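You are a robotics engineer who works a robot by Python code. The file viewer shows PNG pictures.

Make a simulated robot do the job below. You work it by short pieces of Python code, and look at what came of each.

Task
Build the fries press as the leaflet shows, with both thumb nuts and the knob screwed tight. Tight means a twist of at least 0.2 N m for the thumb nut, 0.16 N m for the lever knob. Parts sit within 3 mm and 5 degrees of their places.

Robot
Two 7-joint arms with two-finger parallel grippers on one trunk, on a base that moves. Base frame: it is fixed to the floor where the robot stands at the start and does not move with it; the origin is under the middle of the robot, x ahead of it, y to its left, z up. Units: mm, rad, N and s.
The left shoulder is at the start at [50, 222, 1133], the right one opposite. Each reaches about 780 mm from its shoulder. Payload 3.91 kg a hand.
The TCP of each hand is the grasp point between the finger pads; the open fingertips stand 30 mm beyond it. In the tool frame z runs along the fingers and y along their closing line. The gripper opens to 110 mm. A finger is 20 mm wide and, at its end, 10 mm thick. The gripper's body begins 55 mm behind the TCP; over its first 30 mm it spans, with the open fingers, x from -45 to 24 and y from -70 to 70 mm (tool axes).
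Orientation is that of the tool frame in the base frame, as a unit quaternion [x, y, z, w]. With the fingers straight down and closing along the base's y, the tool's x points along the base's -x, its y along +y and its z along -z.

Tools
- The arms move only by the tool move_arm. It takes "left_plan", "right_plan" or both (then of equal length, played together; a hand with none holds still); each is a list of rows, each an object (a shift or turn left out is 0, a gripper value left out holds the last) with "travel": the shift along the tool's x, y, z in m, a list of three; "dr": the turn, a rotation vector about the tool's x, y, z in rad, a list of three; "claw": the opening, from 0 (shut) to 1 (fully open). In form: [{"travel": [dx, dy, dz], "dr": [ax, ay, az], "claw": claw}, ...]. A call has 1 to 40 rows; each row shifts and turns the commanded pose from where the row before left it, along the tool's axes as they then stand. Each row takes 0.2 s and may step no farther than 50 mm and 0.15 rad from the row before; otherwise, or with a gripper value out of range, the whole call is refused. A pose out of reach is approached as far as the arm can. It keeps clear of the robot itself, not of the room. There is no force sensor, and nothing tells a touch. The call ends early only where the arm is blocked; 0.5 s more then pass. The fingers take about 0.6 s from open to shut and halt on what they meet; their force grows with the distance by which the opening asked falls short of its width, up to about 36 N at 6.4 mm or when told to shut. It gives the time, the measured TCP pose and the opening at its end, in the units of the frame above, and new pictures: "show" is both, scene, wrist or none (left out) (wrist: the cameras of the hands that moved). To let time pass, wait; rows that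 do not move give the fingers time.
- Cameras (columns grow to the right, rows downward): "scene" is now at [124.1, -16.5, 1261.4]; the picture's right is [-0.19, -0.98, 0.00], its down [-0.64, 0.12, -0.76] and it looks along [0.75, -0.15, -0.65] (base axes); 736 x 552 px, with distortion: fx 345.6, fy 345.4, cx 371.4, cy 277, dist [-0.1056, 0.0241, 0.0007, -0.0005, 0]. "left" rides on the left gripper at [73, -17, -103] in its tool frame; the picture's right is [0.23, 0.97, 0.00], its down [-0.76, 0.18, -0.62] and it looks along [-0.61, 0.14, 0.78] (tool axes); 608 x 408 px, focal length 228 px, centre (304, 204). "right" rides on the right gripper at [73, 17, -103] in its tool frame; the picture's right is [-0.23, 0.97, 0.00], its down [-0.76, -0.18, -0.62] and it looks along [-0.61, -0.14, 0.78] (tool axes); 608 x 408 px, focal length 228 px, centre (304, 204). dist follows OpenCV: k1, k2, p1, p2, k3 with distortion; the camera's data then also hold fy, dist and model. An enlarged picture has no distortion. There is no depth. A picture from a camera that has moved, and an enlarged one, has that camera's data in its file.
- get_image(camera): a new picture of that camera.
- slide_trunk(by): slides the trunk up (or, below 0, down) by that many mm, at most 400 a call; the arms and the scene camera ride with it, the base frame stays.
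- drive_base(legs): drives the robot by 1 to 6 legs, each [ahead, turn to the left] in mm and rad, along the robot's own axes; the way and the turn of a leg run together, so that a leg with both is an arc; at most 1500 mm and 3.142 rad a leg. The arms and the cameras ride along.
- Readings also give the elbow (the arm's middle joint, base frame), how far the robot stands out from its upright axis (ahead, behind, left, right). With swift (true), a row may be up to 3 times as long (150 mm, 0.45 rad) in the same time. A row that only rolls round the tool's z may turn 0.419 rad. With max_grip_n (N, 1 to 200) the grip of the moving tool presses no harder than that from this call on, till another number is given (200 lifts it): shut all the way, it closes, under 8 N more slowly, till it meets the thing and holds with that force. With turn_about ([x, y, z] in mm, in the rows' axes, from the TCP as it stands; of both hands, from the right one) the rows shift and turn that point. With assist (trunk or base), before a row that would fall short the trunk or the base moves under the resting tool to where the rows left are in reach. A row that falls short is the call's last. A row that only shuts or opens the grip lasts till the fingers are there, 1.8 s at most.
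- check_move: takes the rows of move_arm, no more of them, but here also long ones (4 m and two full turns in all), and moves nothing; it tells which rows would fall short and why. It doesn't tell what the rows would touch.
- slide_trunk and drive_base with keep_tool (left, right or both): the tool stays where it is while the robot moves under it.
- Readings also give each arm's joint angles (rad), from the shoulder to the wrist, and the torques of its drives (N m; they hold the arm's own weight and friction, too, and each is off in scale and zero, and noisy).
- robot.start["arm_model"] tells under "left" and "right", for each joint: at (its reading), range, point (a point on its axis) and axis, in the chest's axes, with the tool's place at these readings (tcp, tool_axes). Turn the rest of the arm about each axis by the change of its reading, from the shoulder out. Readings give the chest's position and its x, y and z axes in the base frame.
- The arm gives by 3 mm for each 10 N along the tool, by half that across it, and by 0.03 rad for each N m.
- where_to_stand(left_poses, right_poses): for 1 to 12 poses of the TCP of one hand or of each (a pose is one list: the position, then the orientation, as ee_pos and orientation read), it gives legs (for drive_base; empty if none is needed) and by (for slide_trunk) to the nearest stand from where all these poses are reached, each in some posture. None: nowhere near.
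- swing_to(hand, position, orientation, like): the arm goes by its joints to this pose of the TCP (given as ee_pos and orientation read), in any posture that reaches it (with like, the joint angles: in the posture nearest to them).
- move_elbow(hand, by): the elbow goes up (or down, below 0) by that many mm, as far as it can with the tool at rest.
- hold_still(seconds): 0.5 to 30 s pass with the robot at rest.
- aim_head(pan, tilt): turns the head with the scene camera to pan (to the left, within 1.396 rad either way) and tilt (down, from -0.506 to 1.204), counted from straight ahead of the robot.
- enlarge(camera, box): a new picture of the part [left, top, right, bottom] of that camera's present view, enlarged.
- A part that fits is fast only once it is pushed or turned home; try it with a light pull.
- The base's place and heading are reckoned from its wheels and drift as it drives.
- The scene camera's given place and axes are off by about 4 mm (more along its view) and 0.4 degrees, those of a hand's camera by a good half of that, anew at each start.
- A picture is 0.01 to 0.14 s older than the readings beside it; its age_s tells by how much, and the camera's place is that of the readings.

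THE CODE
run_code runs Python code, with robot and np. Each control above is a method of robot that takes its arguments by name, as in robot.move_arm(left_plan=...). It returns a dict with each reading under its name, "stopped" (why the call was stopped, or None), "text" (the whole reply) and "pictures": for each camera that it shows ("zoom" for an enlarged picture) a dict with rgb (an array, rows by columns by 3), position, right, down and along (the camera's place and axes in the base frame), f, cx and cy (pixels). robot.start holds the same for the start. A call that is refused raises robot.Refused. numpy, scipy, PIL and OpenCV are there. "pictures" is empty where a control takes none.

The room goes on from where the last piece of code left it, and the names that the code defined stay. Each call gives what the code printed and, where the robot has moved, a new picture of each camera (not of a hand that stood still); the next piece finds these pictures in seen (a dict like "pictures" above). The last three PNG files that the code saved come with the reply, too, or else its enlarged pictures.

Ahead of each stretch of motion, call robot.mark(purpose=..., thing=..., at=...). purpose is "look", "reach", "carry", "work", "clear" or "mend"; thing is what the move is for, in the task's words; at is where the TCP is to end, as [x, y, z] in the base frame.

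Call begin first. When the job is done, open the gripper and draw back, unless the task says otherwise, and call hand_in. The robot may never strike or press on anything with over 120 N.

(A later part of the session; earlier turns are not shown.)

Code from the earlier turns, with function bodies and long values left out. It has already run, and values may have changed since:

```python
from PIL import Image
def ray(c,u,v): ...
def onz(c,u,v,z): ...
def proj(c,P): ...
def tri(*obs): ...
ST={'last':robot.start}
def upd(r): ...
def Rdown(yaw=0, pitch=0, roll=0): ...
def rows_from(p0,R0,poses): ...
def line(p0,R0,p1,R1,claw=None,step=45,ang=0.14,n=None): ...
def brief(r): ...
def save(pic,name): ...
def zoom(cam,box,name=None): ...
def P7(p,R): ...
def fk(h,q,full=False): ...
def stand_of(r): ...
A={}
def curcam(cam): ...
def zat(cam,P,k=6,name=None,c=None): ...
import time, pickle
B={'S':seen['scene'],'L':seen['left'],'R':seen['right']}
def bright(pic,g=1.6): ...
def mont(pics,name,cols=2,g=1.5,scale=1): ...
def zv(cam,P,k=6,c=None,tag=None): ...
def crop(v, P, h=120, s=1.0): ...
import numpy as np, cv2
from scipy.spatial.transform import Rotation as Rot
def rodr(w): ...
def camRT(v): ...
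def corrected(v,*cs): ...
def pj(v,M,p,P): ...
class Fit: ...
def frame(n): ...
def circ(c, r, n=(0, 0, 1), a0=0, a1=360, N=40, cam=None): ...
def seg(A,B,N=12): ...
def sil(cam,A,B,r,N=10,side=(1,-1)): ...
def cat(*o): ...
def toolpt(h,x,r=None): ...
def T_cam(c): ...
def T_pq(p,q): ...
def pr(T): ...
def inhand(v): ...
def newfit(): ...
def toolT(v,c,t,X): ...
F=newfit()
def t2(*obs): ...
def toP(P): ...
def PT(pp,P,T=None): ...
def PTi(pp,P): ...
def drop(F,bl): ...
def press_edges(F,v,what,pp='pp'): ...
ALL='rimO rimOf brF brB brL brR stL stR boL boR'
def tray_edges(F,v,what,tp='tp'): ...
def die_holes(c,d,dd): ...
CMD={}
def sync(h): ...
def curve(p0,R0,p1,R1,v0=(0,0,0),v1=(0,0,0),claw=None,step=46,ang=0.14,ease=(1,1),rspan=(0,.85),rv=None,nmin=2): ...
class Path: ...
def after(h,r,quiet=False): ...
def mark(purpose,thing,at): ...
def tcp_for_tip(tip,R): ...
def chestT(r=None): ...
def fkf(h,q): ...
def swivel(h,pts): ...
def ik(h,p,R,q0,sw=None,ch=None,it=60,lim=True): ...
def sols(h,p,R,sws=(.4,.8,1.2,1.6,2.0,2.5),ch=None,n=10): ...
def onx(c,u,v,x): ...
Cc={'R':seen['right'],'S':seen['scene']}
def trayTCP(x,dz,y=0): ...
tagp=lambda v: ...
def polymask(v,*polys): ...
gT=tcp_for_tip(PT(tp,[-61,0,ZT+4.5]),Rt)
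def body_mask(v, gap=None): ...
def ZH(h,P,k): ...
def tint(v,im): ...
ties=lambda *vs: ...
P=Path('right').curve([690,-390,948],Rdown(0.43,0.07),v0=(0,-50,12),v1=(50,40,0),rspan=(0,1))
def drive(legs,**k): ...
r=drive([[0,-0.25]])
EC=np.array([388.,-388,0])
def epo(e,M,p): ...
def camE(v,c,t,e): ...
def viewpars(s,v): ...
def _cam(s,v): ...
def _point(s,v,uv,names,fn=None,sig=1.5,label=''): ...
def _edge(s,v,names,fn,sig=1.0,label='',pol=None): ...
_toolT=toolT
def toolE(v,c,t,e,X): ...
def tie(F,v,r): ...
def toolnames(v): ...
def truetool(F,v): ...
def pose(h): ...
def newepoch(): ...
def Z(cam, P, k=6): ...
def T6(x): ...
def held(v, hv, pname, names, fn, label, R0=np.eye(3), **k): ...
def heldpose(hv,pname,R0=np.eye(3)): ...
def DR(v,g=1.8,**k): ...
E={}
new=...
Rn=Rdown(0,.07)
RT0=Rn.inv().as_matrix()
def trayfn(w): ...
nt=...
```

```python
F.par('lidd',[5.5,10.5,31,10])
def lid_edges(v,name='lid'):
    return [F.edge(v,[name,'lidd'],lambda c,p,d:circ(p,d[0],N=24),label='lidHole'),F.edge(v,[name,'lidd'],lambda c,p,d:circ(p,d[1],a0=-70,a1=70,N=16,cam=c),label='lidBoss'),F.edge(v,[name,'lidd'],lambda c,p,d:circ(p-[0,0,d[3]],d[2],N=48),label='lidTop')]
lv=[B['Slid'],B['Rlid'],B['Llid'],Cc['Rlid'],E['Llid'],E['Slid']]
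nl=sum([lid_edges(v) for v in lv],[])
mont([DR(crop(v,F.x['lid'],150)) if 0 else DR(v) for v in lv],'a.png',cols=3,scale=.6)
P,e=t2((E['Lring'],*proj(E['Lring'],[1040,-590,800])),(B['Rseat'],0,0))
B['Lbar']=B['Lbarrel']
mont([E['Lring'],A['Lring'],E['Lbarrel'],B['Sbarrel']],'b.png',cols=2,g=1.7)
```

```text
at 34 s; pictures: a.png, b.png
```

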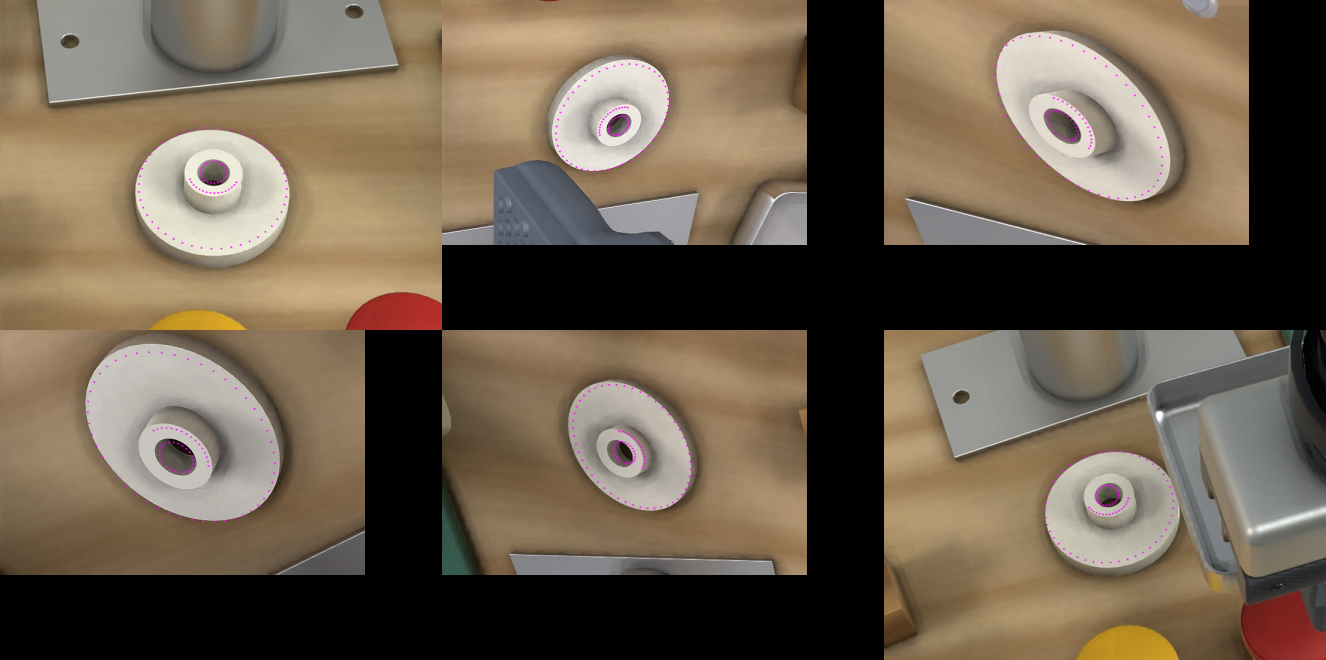

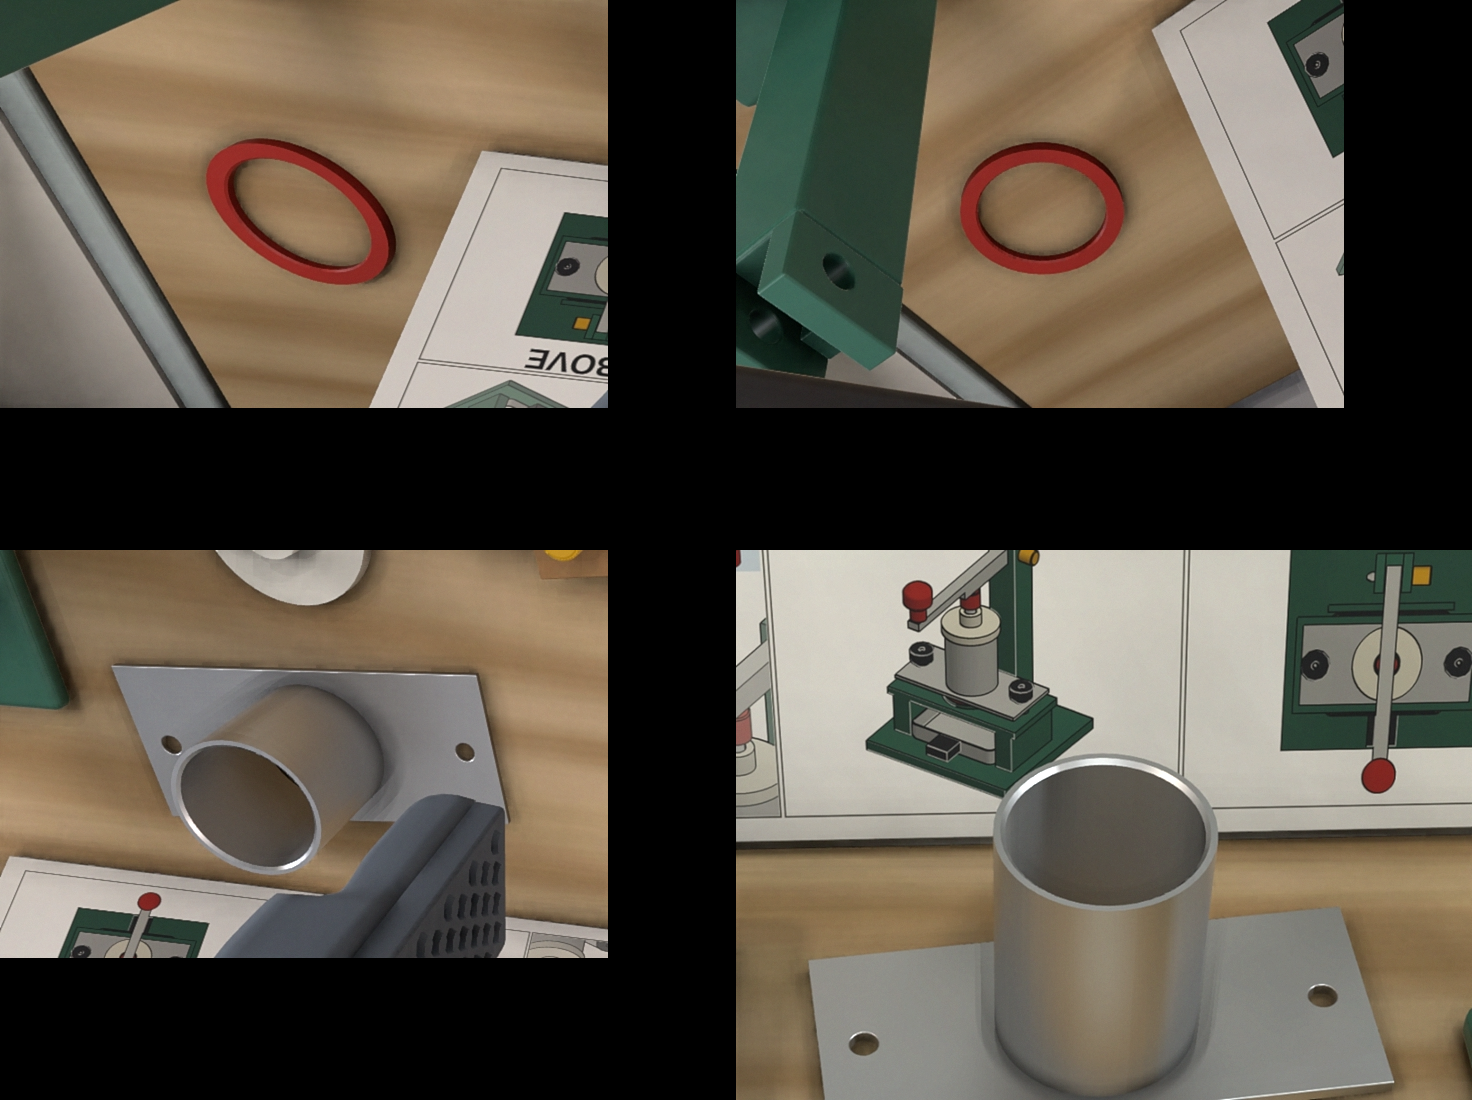

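```python
F.x['lidd'][:]=[6.4,12,31.5,12]
a,e=t2((E['Lbarrel'],464,751-550),(B['Sbarrel'],863-736,1043-550));b,e2=t2((E['Lbarrel'],171,745-550),(B['Sbarrel'],1322-736,995-550));c,e3=t2((E['Lbarrel'],246,807-550),(B['Sbarrel'],1105-736,832-550));print(a,e,b,e2,c,e3)
print(t2((E['Lbarrel'],476,674-550),(B['Slid'],49/.6,102/.6)),t2((E['Lbarrel'],112,665-550),(B['Slid'],398/.6,65/.6)))
m=(a+b)/2;F.par('bp',[m[0],m[1],np.arctan2(-(a-b)[0],(a-b)[1])*1000]);F.par('bard',[np.linalg.norm(a-b)/2,4.2,m[2],c[2],27,36,80])
# bard: hole y, hole r, plate top z, rim z, outer r, plate half depth, half width
def barfn(w):
    return dict(hL=lambda c,d:circ([0,d[0],0],d[1],N=16),hR=lambda c,d:circ([0,-d[0],0],d[1],N=16),
      top=lambda c,d:circ([0,0,d[3]-d[2]],d[4],a0=100,a1=260,N=24,cam=c),side=lambda c,d:sil(c,[0,0,25],[0,0,d[3]-d[2]-6],d[4],N=10),
      F=lambda c,d:seg([-d[5],-d[6]+4,0],[-d[5],d[6]-4,0],24),B=lambda c,d:seg([d[5],-d[6]+4,0],[d[5],d[6]-4,0],24),L=lambda c,d:seg([-d[5]+3,d[6],0],[d[5]-3,d[6],0],16),R=lambda c,d:seg([-d[5]+3,-d[6],0],[d[5]-3,-d[6],0],16))[w]
def bar_edges(v,what,bp='bp'):
    def mk(w):
        def fn(cam,p,d):
            P,T=barfn(w)(PTi(p,cam)-[0,0,d[2]],d);return PT(p,P+[0,0,d[2]],T)
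        return fn
    return [F.edge(v,[bp,'bard'],mk(w),label='bar'+w) for w in what.split()]
nb=bar_edges(E['Lbarrel'],'hL hR top side F L R')+bar_edges(B['Sbarrel'],'hL hR top side L R')+bar_edges(Cc['Rbarrel'],'hL hR F L side')+bar_edges(B['Slid'],'hL hR F')
F.refine((9,6,4),free=['lid','lidd','bp','bard',ST['ep'],'tih']+[tagp(E[k]) for k in ('Rdie','Sdie','Ltray')],blocks=new+nl+nb+nt+ties(E['Rdie'],E['Ltray']),thr=1.)
t=time.time();F.refine((4,2),thr=1.);print(time.time()-t)
F.report(new+nl+nb+nt,lim=.45);F.report([b for b in F.blocks if b['kind']=='tie']);F.show('pp','bridge','rim','stud','base','die','zt','lid','lidd','bp','bard','tih',ST['ep'],'cal_scene','cal_right','cal_Xright','cal_left','cal_Xleft')
mont([DR(v) for v in (E['Lbarrel'],B['Sbarrel'],Cc['Rbarrel'],E['Ltray'])],'a.png',cols=2,scale=.8)
```

```text
[ 875.164 -295.125  805.874] [0.91, 0.91] [ 908.864 -424.719  804.665] [1.2, 1.2] [ 891.112 -359.835  874.783] [1.04, 1.04]
(array([ 838.595, -290.993,  805.467]), [0.74, 0.74]) (array([ 878.154, -445.464,  804.028]), [1.06, 1.06])
4.067209959030151
  right33.9 brF 22 / 32 med|r| 0.47 mean 0.45
  left33.9 barside 8 / 20 med|r| 1.56 mean 0.06
  scene16.0 barside 1 / 20 med|r| 1.88 mean 1.88
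  right23.2 barside 13 / 20 med|r| 0.58 mean 0.06
  left33.9 trL 20 / 20 med|r| 0.62 mean 0.16
   tie left16.0 [ 0.4  0.  -0.3 -0.   0.2  0.6]
   tie right16.0 [-0.5  2.4 -1.8 -0.3  0.1  0.4]
   tie right23.2 [-1.3  0.3 -0.1 -0.3  0.   0. ]
   tie right24.8 [-0.5  0.3  0.1  0.5 -0.2 -0.9]
   tie right27.7 [ 2.3  0.1 -0.1 -0.4 -0.2  0.2]
   tie right33.9 [-0.3  0.2  1.7  0.8  0.3 -0.9]
   tie left33.9 [ 1.2 -0.7  0.6 -0.3 -0.5 -0.3]
pp [ 819.522 -574.326  184.463] +- [0.65 0.48 1.27]
bridge [ 41.896  85.695 867.261] +- [0.07 0.12 0.85]
rim [ 33.915  27.    871.448] +- [   0.06 1000.      0.85]
stud [ 66.969 894.827   2.946   7.974 876.409] +- [0.1  0.88 0.04 0.06 0.85]
base [-73.     98.     93.    814.999] +- [1000.   1000.   1000.      1.23]
die [  631.886  -457.636   811.289 -1435.906] +- [0.63 0.45 0.92 4.74]
zt [798.999] +- [1.]
lid [ 795.005 -366.406  821.601] +- [0.63 0.39 0.86]
lidd [ 6.693 11.996 32.423 13.003] +- [0.04 0.06 0.05 0.12]
bp [ 891.883 -358.966  244.744] +- [0.69 0.41 1.4 ]
bard [ 66.907   4.122 803.395 872.31   25.91   34.917  79.875] +- [0.1  0.05 0.92 0.9  0.15 0.12 0.11]
tih [-62.531  -0.062  20.25    5.947  -7.571  -6.036] +- [0.47 0.23 0.82 4.   7.91 4.27]
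ep34 [-0.679  0.595 -0.285] +- [0.47 0.6  1.12]
cal_scene [ 3.997  2.954  1.67   8.39   1.318 -2.731] +- [0.68 0.78 0.96 1.63 1.41 1.44]
cal_right [-0.226 -1.912 -0.254  1.311  1.526 -0.042] +- [0.42 0.5  0.81 1.43 1.19 1.1 ]
cal_Xright [ 0.051 -1.791 -1.007  0.354  2.413 -1.696] +- [0.22 0.37 0.77 1.42 1.18 0.99]
cal_left [ 0.455 -3.073 -2.24  -1.936  1.775  1.657] +- [0.57 0.65 0.92 1.55 1.43 1.32]
cal_Xleft [ 0.445 -1.889 -2.167 -2.012  1.687  1.964] +- [0.26 0.39 0.8  1.56 1.42 1.09]
at 34 s; pictures: a.png
```

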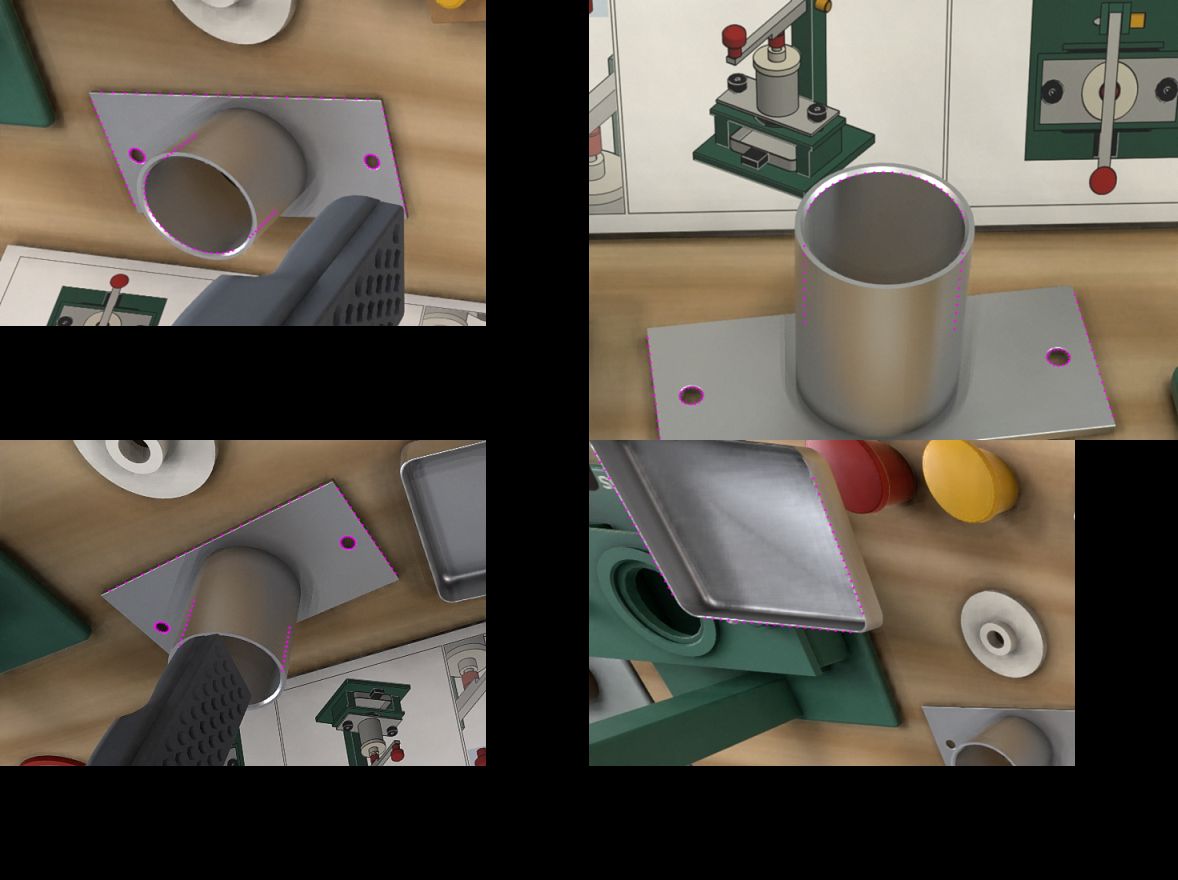

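```python
F.x['bard'][4]=28.8;F.refine((5,3),free=['bard'],blocks=nb,thr=1.);F.show('bard')
def ortho(v,pp,x0,x1,y0,y1,z,s=4):
    xs=np.arange(x1,x0,-1/s);ys=np.arange(y1,y0,-1/s);X,Y=np.meshgrid(xs,ys,indexing='ij')
    P=PT(pp,np.stack([X.ravel(),Y.ravel(),np.full(X.size,z)],1));M,p=F.cam(v);q=pj(v,M,p,P).astype(np.float32)
    return cv2.remap(v['rgb'],q[:,0].reshape(X.shape),q[:,1].reshape(X.shape),cv2.INTER_LINEAR)
pp=F.x['pp'].copy()
def ncc(a,b):
    a=a.mean(2);b=b.mean(2);a=a-a.mean();b=b-b.mean();return (a*b).sum()/np.sqrt((a*a).sum()*(b*b).sum())
for zz in np.arange(809,818,1.):
    o=[ortho(v,pp,-72,-55,-50,50,zz) for v in (B['Spress'],B['Rpress'],E['Rpress'])];print(zz,round(ncc(o[0],o[1]),3),round(ncc(o[0],o[2]),3),round(ncc(o[1],o[2]),3))
sync('right');sync('left');print(CMD['right'][0],truetool(F,E['Rtray'])[0])
print(heldpose(E['Rtray'],'tih',RT0)[1].as_rotvec())
```

```text
bard [ 66.908   4.123 803.394 872.038  28.857  34.916  79.876] +- [0.07 0.05 0.07 0.18 0.08 0.09 0.06]
809.0 0.202 0.901 0.134
810.0 0.237 0.93 0.21
811.0 0.204 0.954 0.199
812.0 0.207 0.972 0.166
813.0 0.417 0.983 0.342
814.0 0.788 0.987 0.759
815.0 0.969 0.982 0.982
816.0 0.747 0.97 0.676
817.0 0.432 0.949 0.323
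[ 680.199 -465.588  948.1  ] [ 680.055 -465.493  949.058]
[-0.005 -0.008  0.179]
at 34 s; pictures: none, as the robot has not moved
```

```python
def tool_for(pname,p_part,R_part,R0=np.eye(3)):
    x=F.x[pname];Rt_=R_part*(Rot.from_rotvec(x[3:6]/1000)*Rot.from_matrix(R0)).inv();return np.array(p_part,float)-Rt_.apply(x[:3]),Rt_
def Rz(a): return Rot.from_euler('z',a)
CMD['right']=truetool(F,E['Rtray'])
def trayat(x,dz,y=0): return tool_for('tih',PT(F.x['pp'],[x,y,815+20.6+dz]),Rz(F.x['pp'][2]/1000),RT0)
p1,R1=trayat(-100,6)
P=Path('right').curve(p1,R1,v0=(-22,-85,0),v1=(0,3,70),step=30).wait()
for q,Q,_ in P.P: print(np.round(PTi(pp,q+Q.apply(F.x['tih'][:3])))-[0,0,20.6])
mark('carry','tray',trayat(0,0)[0])
if 'short' not in P.check()['text']: r=P.go()
```

```text
[-59.  119.  912.4]
[-71.   92.  910.4]
[-81.   66.  905.4]
[-89.   41.  895.4]
[-96.   19.  877.4]
[-99.    5.  852.4]
[-100.     1.   831.4]
[-100.     0.   821.4]
[-100.     0.   821.4]
9 rows: every row is in reach
t 35.9 right [ 657.859 -605.082  856.   ] err [-0.7 -1.  -1.9] [ 0. -0.  7.] gap 27.3 
  q [0.913, 1.152, -1.677, 2.318, 0.81, -1.237, 1.182] tq [6.22, 4.2, 3.42, 3.28, -0.09, 0.06, -0.09] elbow [569.3, -865.7, 1145.0] chest z 1232.2 stopped: None
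at 36 s; pictures: scene, right
```

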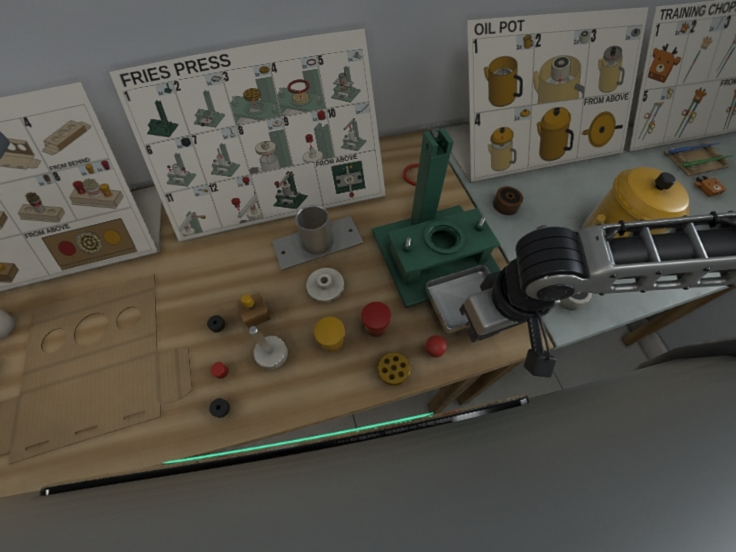

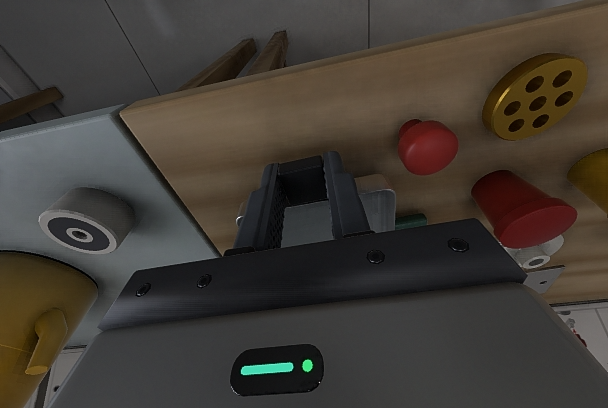

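```python
G={};G['S']=Z('scene',PT(pp,[-50,0,845]),4.5);G['R']=ZH('right',toolpt('right',[-30,0,20]),2);G['Rdie']=Z('right',F.x['die'][:3],3.5);G['Sfork']=Z('scene',[890,-563,1005],6);G['Sring']=Z('scene',[1040,-590,800],6)
new=press_edges(F,G['S'],ALL)+[F.edge(G['Rdie'],['die','died'],die_holes,label='dieH')]
nt2=[held(G['S'],G['R'],'tih',['tray'],trayfn(w),'tr'+w,RT0) for w in 'BL']+[held(G['R'],G['R'],'tih',['tray'],trayfn(w),'tr'+w,RT0) for w in 'FL']
def local(blocks,views,extra=(),ws=(9,5,3,2),thr=1.):
    bl=list(blocks)+ties(*views)
    for e in extra: bl+=[b for b in F.blocks if e in b['names'] and not any(b is k for k in bl)]
    for w in ws:
        F.snap(w,blocks,thr);F.solve([tagp(v) for v in views]+list(extra),bl,it=4,c=max(1.,w/3))
local(new+nt2,[G['S'],G['R']],['tih'])
F.report(new+nt2,lim=.4);F.show('tih')
p,R=heldpose(G['R'],'tih',RT0);print('tray in press',PTi(pp,p)-[0,0,815+20.6],(Rz(-pp[2]/1000)*R).as_rotvec())
mont([DR(G['S']),DR(G['R'])],'a.png')
```

```text
tih [-62.625   0.021  20.157   4.992 -13.549  -7.987] +- [0.14 0.11 0.2  3.07 4.86 3.14]
tray in press [-99.624  -0.5     4.541] [-0.001 -0.006 -0.004]
at 36 s; pictures: a.png
```

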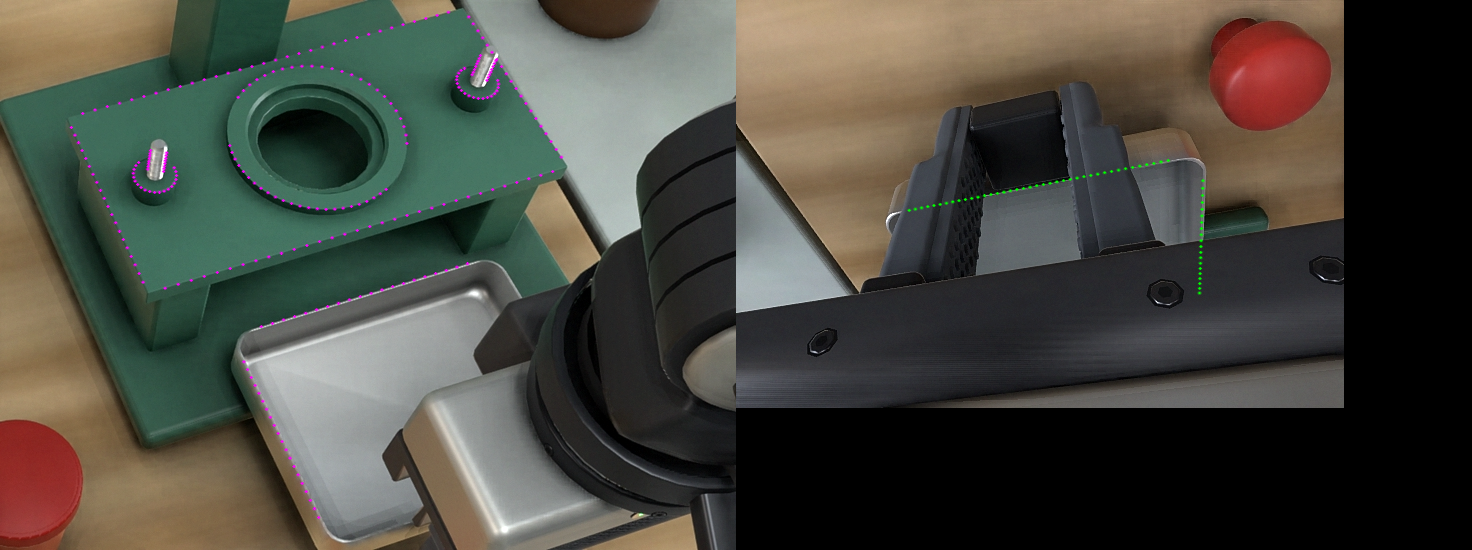

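```python
z=zv('scene',onz(curcam('scene'),348,178,860),6);Image.fromarray(cv2.resize(bright(z,2.6)[100:450,190:560],None,fx=3,fy=3,interpolation=cv2.INTER_CUBIC)).save('a.png');LF=z
```

```text
at 36 s; pictures: a.png
```

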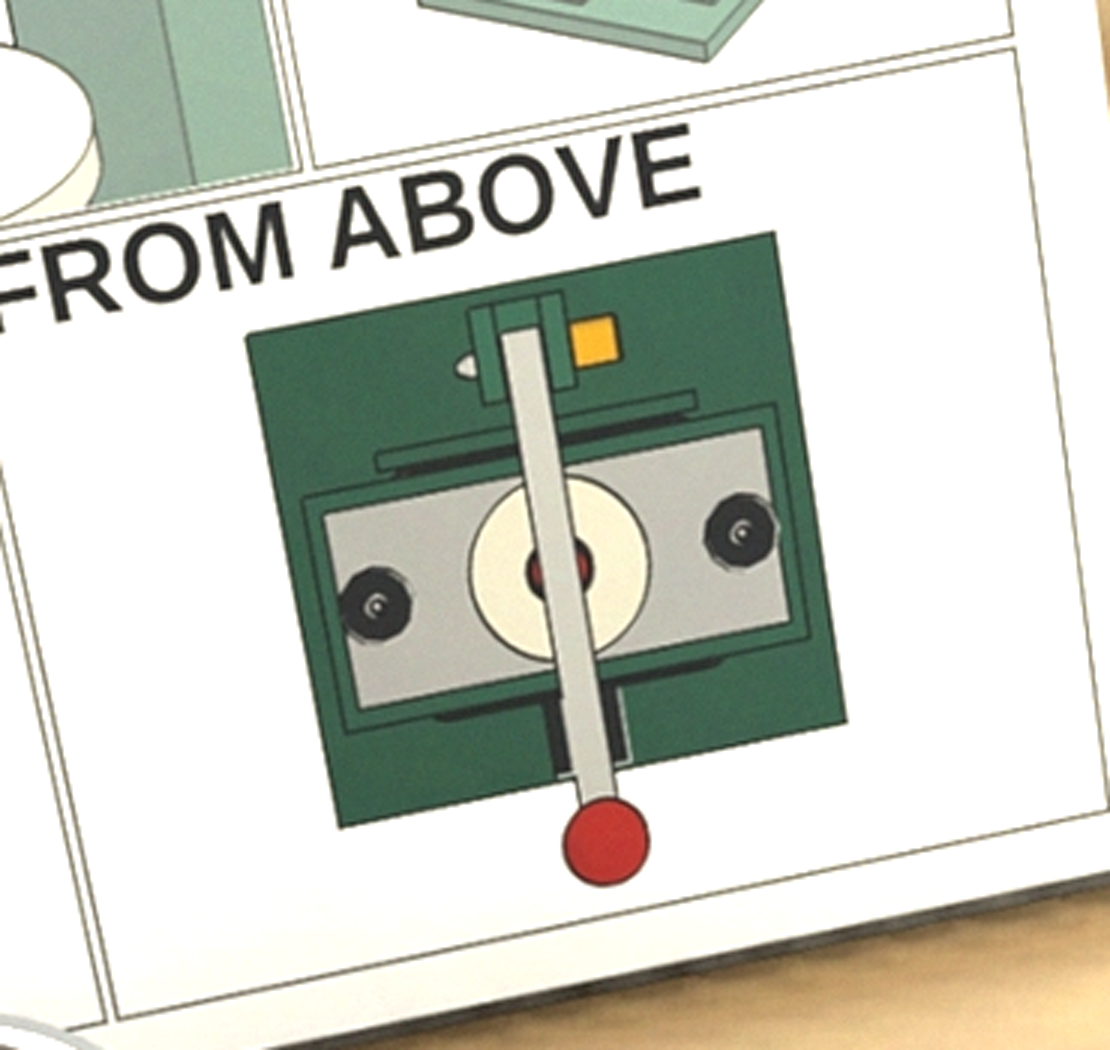

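```python
src=np.array([[302,497],[777,404],[809,637],[344,733],[324,515],[761,429],[790,620],[360,707],[377,606],[742,532]],float)
dst=np.array([[42,86],[42,-86],[-42,-86],[-42,86],[35,80],[35,-80],[-35,-80],[-35,80],[0,67],[0,-67]],float)
Hm,_=cv2.findHomography(src,dst)
def Hh(u,v): return cv2.perspectiveTransform(np.array([[[u,v]]],float),Hm)[0,0].round(1)
for n,q in dict(baseBL=(248,334),baseBR=(775,233),baseFR=(847,721),baseFL=(340,828),stopFL=(378,472),stopFR=(696,409),stopBL=(376,453),trayF=(480,716),trayF2=(680,672),trayB=(450,466),handleE=(560,778),knob=(606,841),forkBL=(468,308),forkBR=(563,291),forkFL=(484,405),forkFR=(577,388),leverBL=(500,333),leverBR=(540,326),pinTip=(455,368),headIn=(573,345),headOut=(619,337),head1=(614,314),head2=(622,359)).items(): print(n,Hh(*q))
```

```text
baseBL [100.4  94.4]
baseBR [100.9 -94.4]
baseFR [-75.6 -95.7]
baseFL [-75.8  94.2]
stopFL [45.7 58.4]
stopFR [ 46.  -57.1]
stopBL [52.3 58. ]
trayF [-46.3  37.5]
trayF2 [-45.3 -37. ]
trayB [43. 33.]
handleE [-74.4  12.5]
knob [-100.8   -0.4]
forkBL [95.2 17.5]
forkBR [ 94.9 -16.5]
forkFL [61.5 17.6]
forkFR [ 61.2 -16. ]
leverBL [84.8  7.8]
leverBR [84.6 -6.5]
pinTip [75.9 25.5]
headIn [ 76.1 -17. ]
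headOut [ 75.8 -33.6]
head1 [ 83.9 -33.1]
head2 [ 68.1 -33.5]
at 36 s; pictures: none, as the robot has not moved
```

```python
def correction(hv,pname,p_part,R_part,R0=np.eye(3)):
    # commanded pose that brings the held part to the given place, allowing for the present error of the arm
    h=hv['cam'];pt,Rt_=truetool(F,hv);pd,Rd=tool_for(pname,p_part,R_part,R0);pc,Rc=CMD[h]
    return pc+(pd-pt),(Rd*Rt_.inv())*Rc
pp=F.x['pp'].copy();Rpp=Rz(pp[2]/1000)
P=Path('right')
for x,dz in ((-88,4),(-68,3.5),(-48,3),(-28,2.5),(-13,2),(-4,1.5),(0,1),(0.3,0)):
    P.line(*correction(G['R'],'tih',PT(pp,[x,0,815+20.6+dz]),Rpp,RT0),n=1)
mark('work','tray',P.end[0]);r=P.wait().go()
```

```text
t 37.8 right [ 756.264 -586.11   853.2  ] err [-0.6 -0.6 -0.5] [ 2. -2.  3.] gap 27.3 
  q [1.051, 0.953, -1.62, 1.997, 1.038, -1.243, 0.998] tq [9.3, 2.67, 4.62, 2.18, -0.1, 0.13, -0.05] elbow [622.9, -834.0, 1135.3] chest z 1228.9 stopped: None
at 38 s; pictures: scene, right
```

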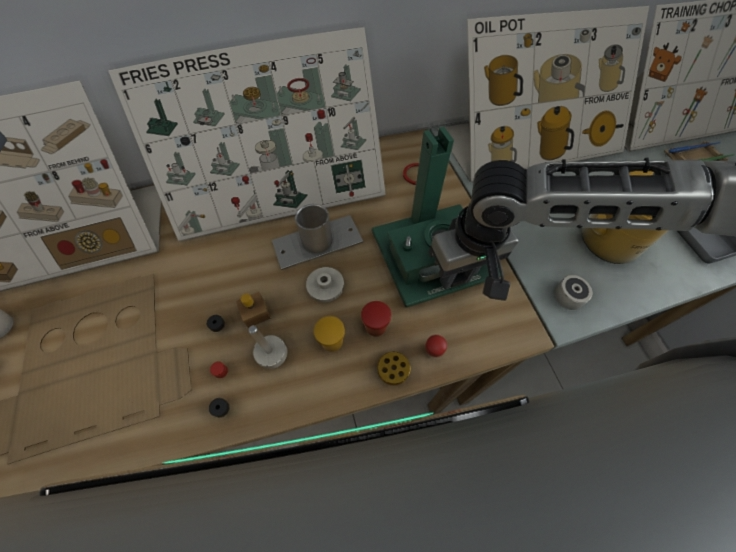

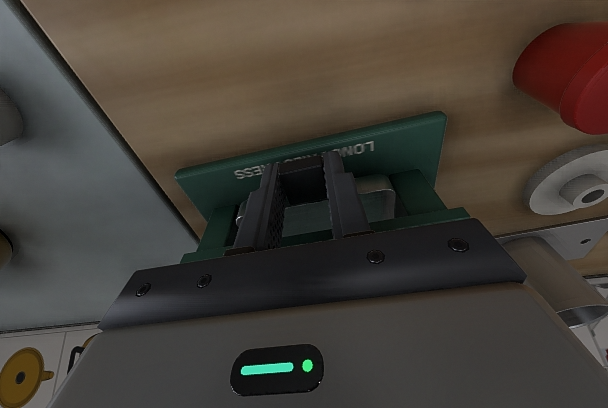

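```python
H={};H['S']=Z('scene',PT(pp,[-20,0,845]),4.5);H['R']=ZH('right',toolpt('right',[-10,0,20]),1.5);H['Rdie']=Z('right',F.x['die'][:3],3.5)
new=press_edges(F,H['S'],'brL brB stL boL')+[F.edge(H['Rdie'],['die','died'],die_holes,label='dieH')]+press_edges(F,H['R'],'brF')
nt2=[held(H['R'],H['R'],'tih',['tray'],trayfn(w),'tr'+w,RT0) for w in 'F']
local(new+nt2,[H['S'],H['R']])
F.report(new+nt2,lim=.4)
p,R=heldpose(H['R'],'tih',RT0);print('tray in press',PTi(pp,p)-[0,0,815+20.6],(Rz(-pp[2]/1000)*R).as_rotvec())
mont([DR(H['S']),DR(H['R'])],'a.png')
```

```text
scene37.8 boL 19 / 20 med|r| 0.47 mean -0.05
  right37.8 dieH 0 / 84 med|r| 0.00 mean 0.00
  right37.8 brF 0 / 32 med|r| 0.00 mean 0.00
  zero trF 13 / 40 med|r| 0.48 mean -0.02
tray in press [-0.797  0.082  1.006] [-0.001 -0.002  0.004]
at 38 s; pictures: a.png
```

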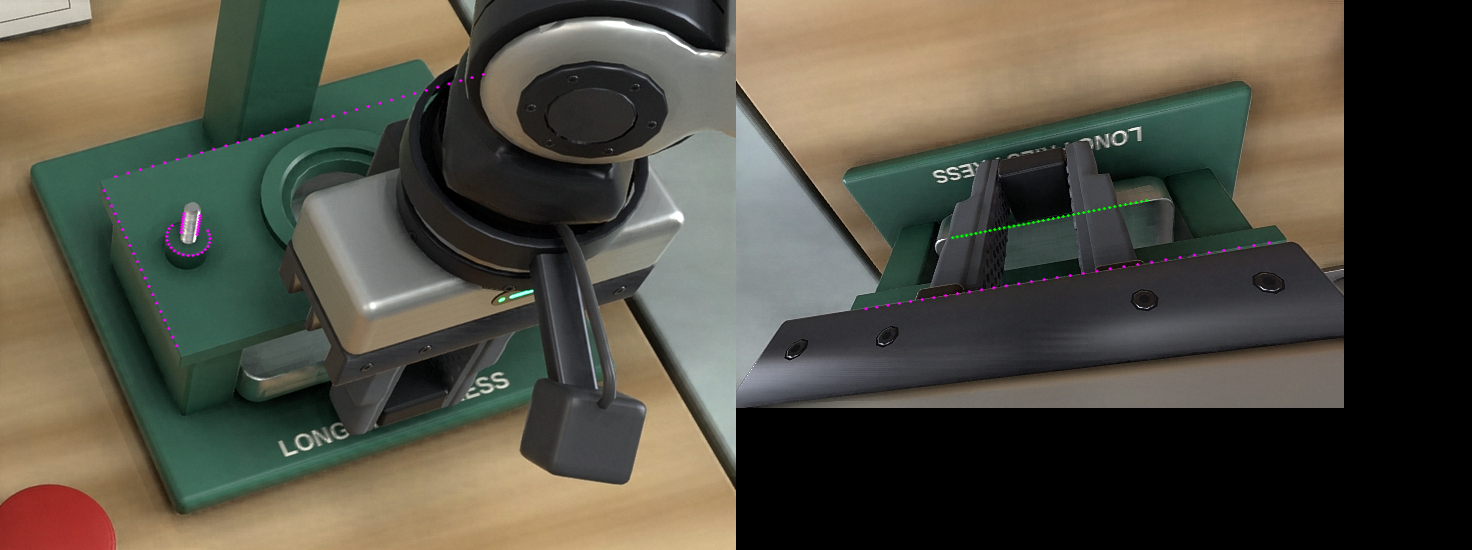

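```python
ZT=799.2
d=F.x['die'];Rd=Rdown(d[3]/1000+np.pi/2);gD=np.array([d[0],d[1],d[2]-6+30])
P=Path('right').line(*correction(H['R'],'tih',PT(pp,[0.8,0,815+20.6-0.3]),Rpp,RT0),n=1).wait();mark('work','tray',P.end[0]);r=P.go(quiet=True)
P=Path('right').grip(.42).by(Rpp.apply([-6,0,8]),n=1).by(Rpp.apply([-12,0,18]),n=1)
mark('clear','tray',P.end[0]);n0=len(P.P)
P.curve(gD+[0,0,45],Rd,v0=(-25,0,45),v1=(5,-5,50),claw=62/110,step=36,ease=(0,1)).wait()
print([np.round(q).tolist() for q,_,_ in P.P])
mark('reach','die',gD)
if 'short' not in P.check()['text']: r=P.go()
```

```text
[[758.0, -585.0, 853.0], [753.0, -586.0, 861.0], [741.0, -588.0, 879.0], [721.0, -576.0, 900.0], [701.0, -554.0, 911.0], [681.0, -528.0, 915.0], [663.0, -502.0, 914.0], [645.0, -476.0, 906.0], [634.0, -461.0, 891.0], [632.0, -458.0, 880.0], [632.0, -458.0, 880.0]]
11 rows: every row is in reach
t 41.7 right [ 629.501 -458.274  879.7  ] err [-2.4 -0.6 -0.6] [ 0. -0.  1.] gap 62.2 
  q [0.974, 0.574, -1.691, 2.262, 0.901, -1.562, 1.63] tq [8.13, 1.39, 3.78, 3.56, -0.13, 0.04, -0.1] elbow [671.8, -742.6, 1081.4] chest z 1233.6 stopped: None
at 42 s; pictures: scene, right
```

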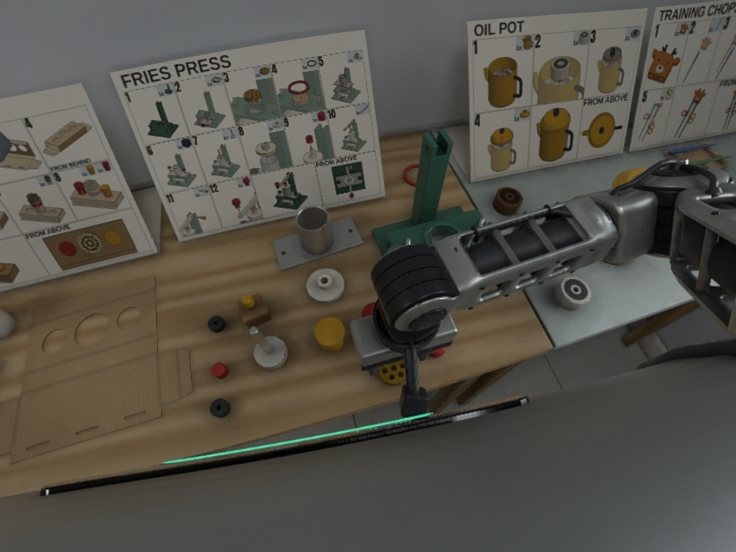

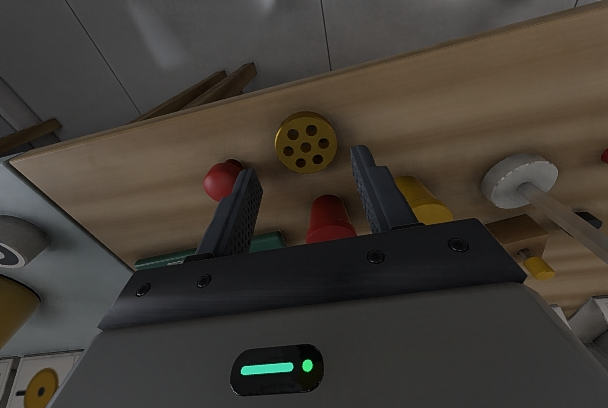

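```python
I_={};I_['Rdie']=ZH('right',F.x['die'][:3],4);I_['Rknob']=ZH('right',[651,-527,820],4);I_['Rplunger']=Z('right',[685,-271,850],2)
new=[F.edge(I_['Rdie'],['die','died'],die_holes,label='dieH'),F.edge(I_['Rdie'],['die','died'],lambda c,d,dd:circ(d[:3]-[0,0,1],dd[2],a0=100,a1=260,N=24,cam=c),label='dieO')]
local(new,[I_['Rdie']],ws=(14,9,5,3));F.report(new)
p,R=truetool(F,I_['Rdie']);print('true',p,'cmd',CMD['right'][0],'goal',gD)
mont([I_['Rknob'],B['Sknob'],B['Rknob'],DR(I_['Rdie'])],'a.png',g=1.7,scale=.8)
```

```text
right41.7 dieH 84 / 84 med|r| 0.13 mean -0.14
  right41.7 dieO 24 / 24 med|r| 0.37 mean 0.36
true [ 630.309 -459.111  879.853] cmd [ 631.886 -457.636  880.289] goal [ 631.886 -457.636  835.289]
at 42 s; pictures: a.png
```

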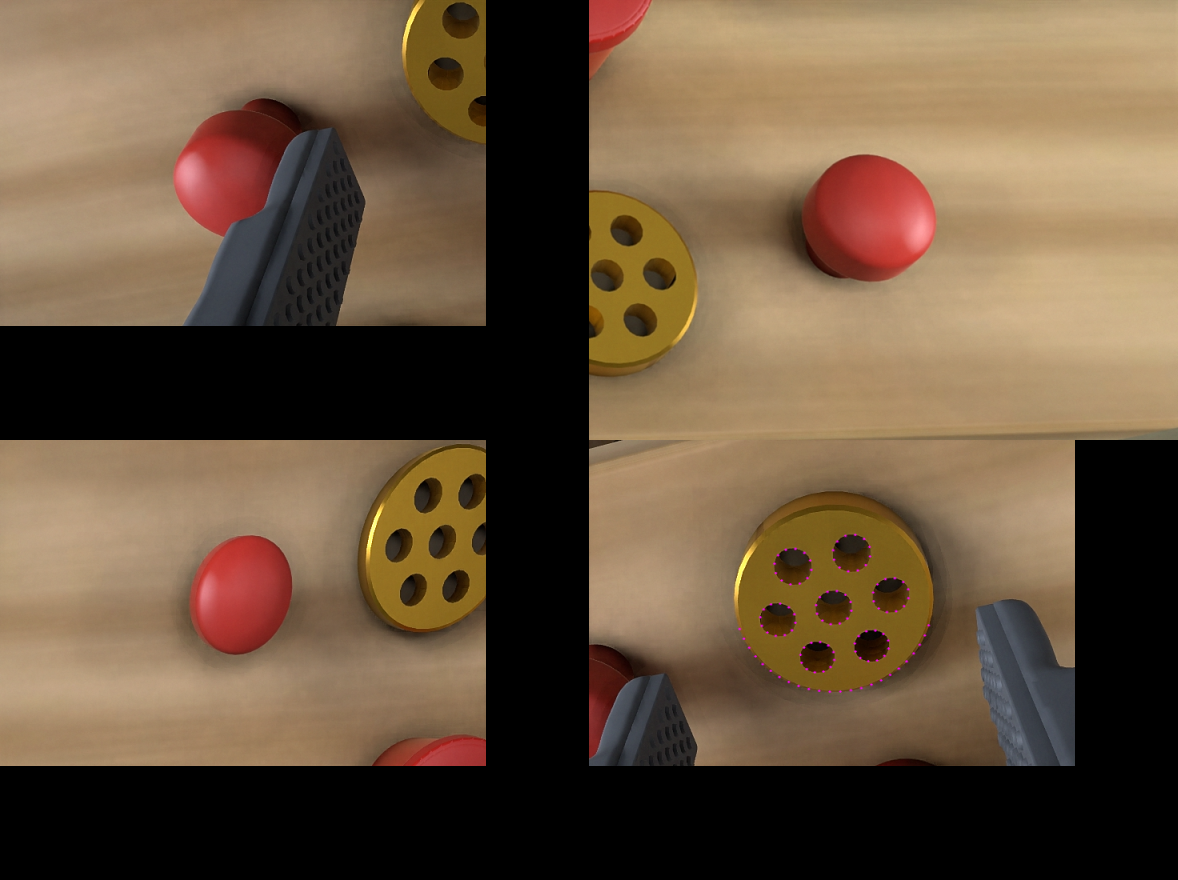

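```python
def rebase(v):
    # from here on, plan from where the tool really is
    CMD[v['cam']]=truetool(F,v)
rebase(I_['Rdie'])
P=Path('right')
for dz in (32,16,5,0): P.line(gD+[0,0,dz],Rd,n=1)
mark('reach','die',gD);r=P.wait().grip(0).go()
if 46<r['right_finger_gap']<52:
    tD=PT(pp,[0,0,876.4-6+30]);mark('carry','die',tD)
    P=Path('right').by([0,0,10],n=1).by([0,0,28],n=1).curve(tD+[0,0,22],Rdown(pp[2]/1000),v0=(0,0,75),v1=(-15,10,70),step=36,ease=(0,1)).wait()
    print([np.round(q).tolist() for q,_,_ in P.P]);r=P.go()
```

```text
t 43.7 right [ 632.301 -456.874  835.5  ] err [0.4 0.8 0.2] [-2. -0.  1.] gap 49.0 
  q [0.925, 0.557, -1.758, 2.143, 0.815, -1.459, 1.592] tq [7.74, 0.77, 3.32, 3.42, -0.07, -0.05, -0.05] elbow [662.0, -740.6, 1071.2] chest z 1232.2 stopped: None
[[632.0, -458.0, 845.0], [632.0, -458.0, 873.0], [642.0, -464.0, 904.0], [663.0, -477.0, 926.0], [689.0, -493.0, 941.0], [716.0, -509.0, 951.0], [744.0, -527.0, 957.0], [772.0, -544.0, 957.0], [799.0, -562.0, 949.0], [816.0, -572.0, 933.0], [820.0, -574.0, 922.0], [820.0, -574.0, 922.0]]
t 46.3 right [ 819.768 -573.228  922.4  ] err [ 0.2  1.1 -0. ] [-0.  0.  1.] gap 49.0 
  q [1.175, 0.834, -1.463, 1.813, 1.267, -1.452, 0.84] tq [11.43, 1.8, 5.59, 1.6, -0.13, 0.0, -0.02] elbow [653.9, -808.4, 1150.0] chest z 1234.1 stopped: None
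at 46 s; pictures: scene, right
```

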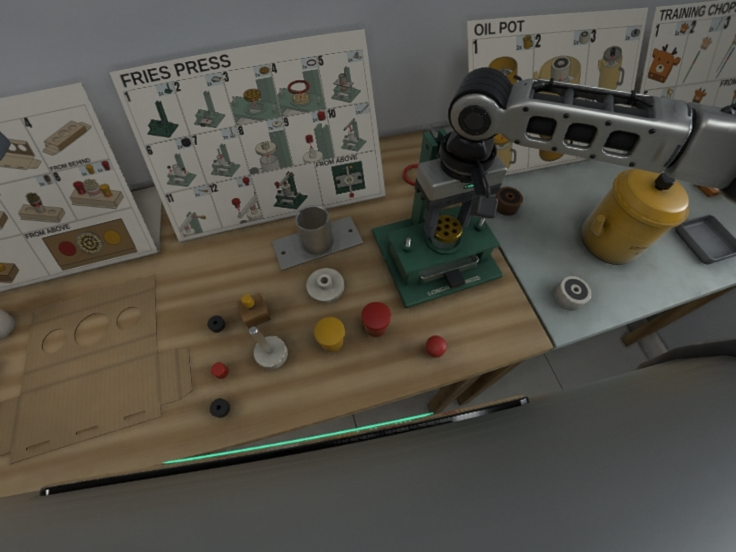

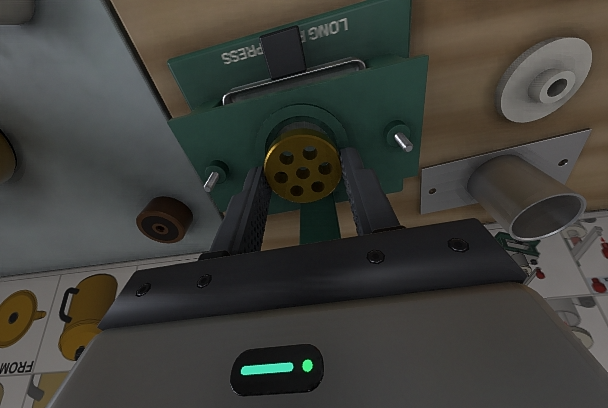

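```python
RD0=Rdown(0).inv().as_matrix()
J={};J['R']=ZH('right',PT(pp,[-12,0,875]),2);J['Rd']=ZH('right',toolpt('right',[0,0,24]),4);J['S']=Z('scene',PT(pp,[-15,0,875]),5.5)
F.par('dih',[0,0,24,0,0,0],[3,2,3,40,40,40])
dh=lambda c,dd:die_holes(c,np.array([0,0,0,-np.pi*500]),dd)
nt=[held(J['Rd'],J['R'],'dih',['died'],dh,'dieH',RD0),held(J['Rd'],J['R'],'dih',['died'],lambda c,dd:circ([0,0,-1],dd[2],a0=120,a1=240,N=24,cam=c),'dieO',RD0),held(J['S'],J['R'],'dih',['died'],dh,'dieH',RD0)]
new=press_edges(F,J['R'],'rimO brF brL brR stL stR boL boR')+press_edges(F,J['S'],'rimO brF brL stL boL brB')
F.par('tp4',pp);F.par('tray4',[F.x['tray'][0],F.x['tray'][1],835.6],1e-6)
ntr=[F.edge(v,['tp4','tray4'],lambda c,p,t:PT(p,*cat(seg([-t[0],-t[1]+10,t[2]],[-t[0],-18,t[2]],10),seg([-t[0],18,t[2]],[-t[0],t[1]-10,t[2]],10))),label='trF') for v in (J['R'],J['S'])]
local(new+nt,[J['R'],J['S']],['dih'],ws=(12,8,5,3,2))
F.prior['tp4']=(pp.copy(),np.array([5,2,30.]));F.refine((6,3),free=['tp4'],blocks=ntr);print('tray',PTi(pp,[*F.x['tp4'][:2],0]),F.x['tp4'][2]-pp[2]);drop(F,ntr)
F.report(new+nt,lim=.4);F.show('dih')
def where(hv,pname,R0=RD0):
    p,R=heldpose(hv,pname,R0);pp=F.x['pp'];print(pname,'in press frame',PTi(pp,p),'tilt',(Rz(-pp[2]/1000)*R).as_rotvec());return p,R
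where(J['R'],'dih')
mont([DR(J['R']),DR(J['Rd']),DR(J['S'])],'a.png',cols=3)
```

```text
tray [ 0.27  -0.042  0.   ] -0.17728773818623722
  right46.3 boL 20 / 20 med|r| 0.54 mean 0.36
  scene46.3 brL 20 / 20 med|r| 0.42 mean -0.34
dih [ 1.898 -0.081 23.463  4.963  0.495 -0.346] +- 
dih in press frame [  0.339   0.872 898.889] tilt [-0.005 -0.001  0.001]
at 46 s; pictures: none, as the robot has not moved
```

View /workdir/runs/start0/a.png

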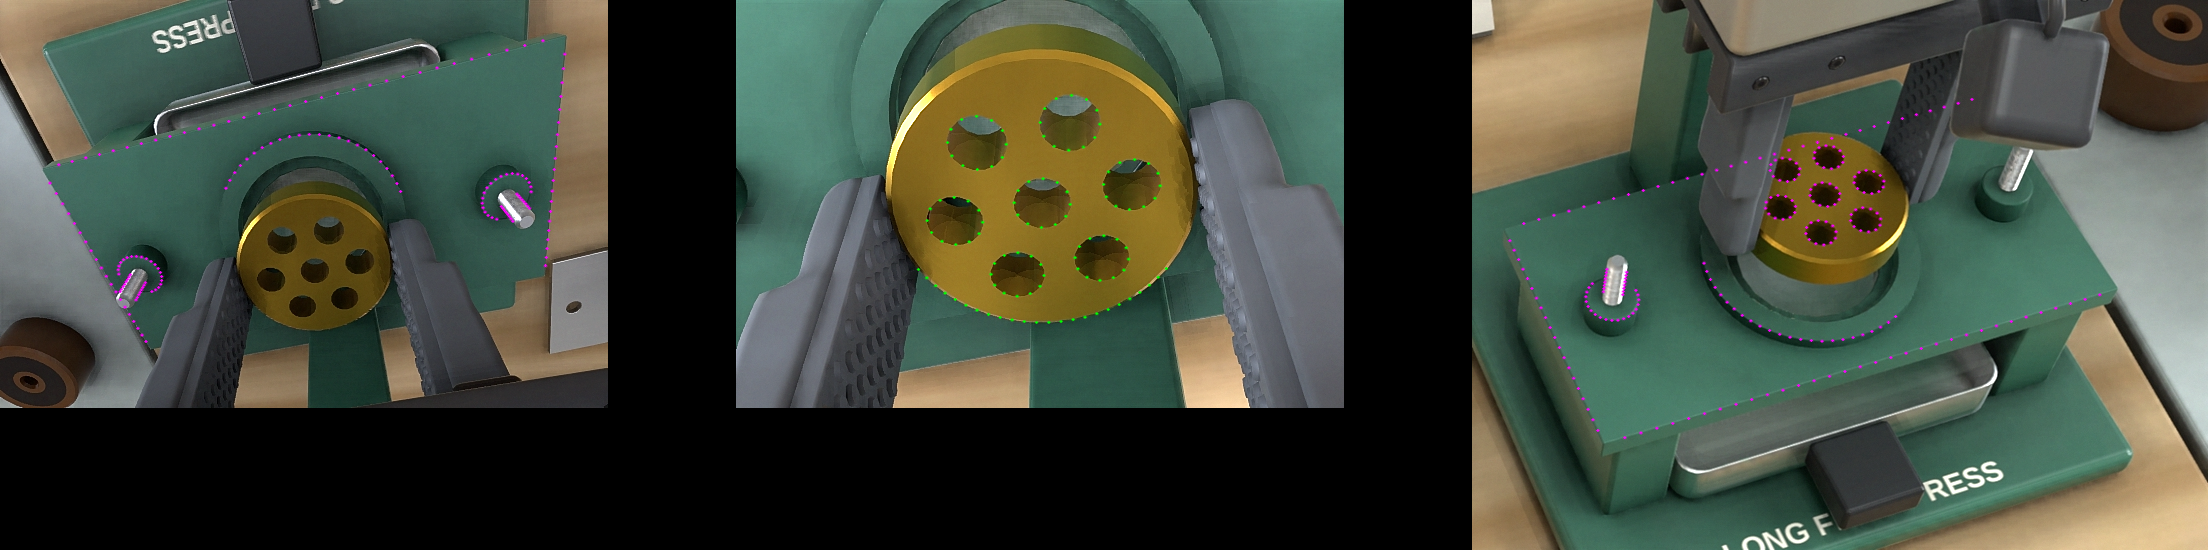

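```python
def steps(hv,pname,pts,R0=RD0,Rpart=None,wait=1):
    # rows that take the held part through the given places of the press frame
    h=hv['cam'];P=Path(h);pp=F.x['pp']
    for x in pts: P.line(*correction(hv,pname,PT(pp,x),Rpart if Rpart is not None else Rz(pp[2]/1000),R0),n=1)
    return P.wait(wait)
r=steps(J['R'],'dih',[[0,0,891],[0,0,885.5]]).go()
```

```text
t 47.2 right [ 820.267 -575.628  908.1  ] err [ 0.9 -0.3 -0.9] [ 5. -1.  2.] gap 49.0 
  q [1.182, 0.833, -1.506, 1.798, 1.262, -1.412, 0.84] tq [11.3, 1.53, 5.57, 1.44, -0.07, 0.04, -0.07] elbow [656.5, -812.1, 1149.6] chest z 1230.1 stopped: None
at 47 s; pictures: scene, right
```

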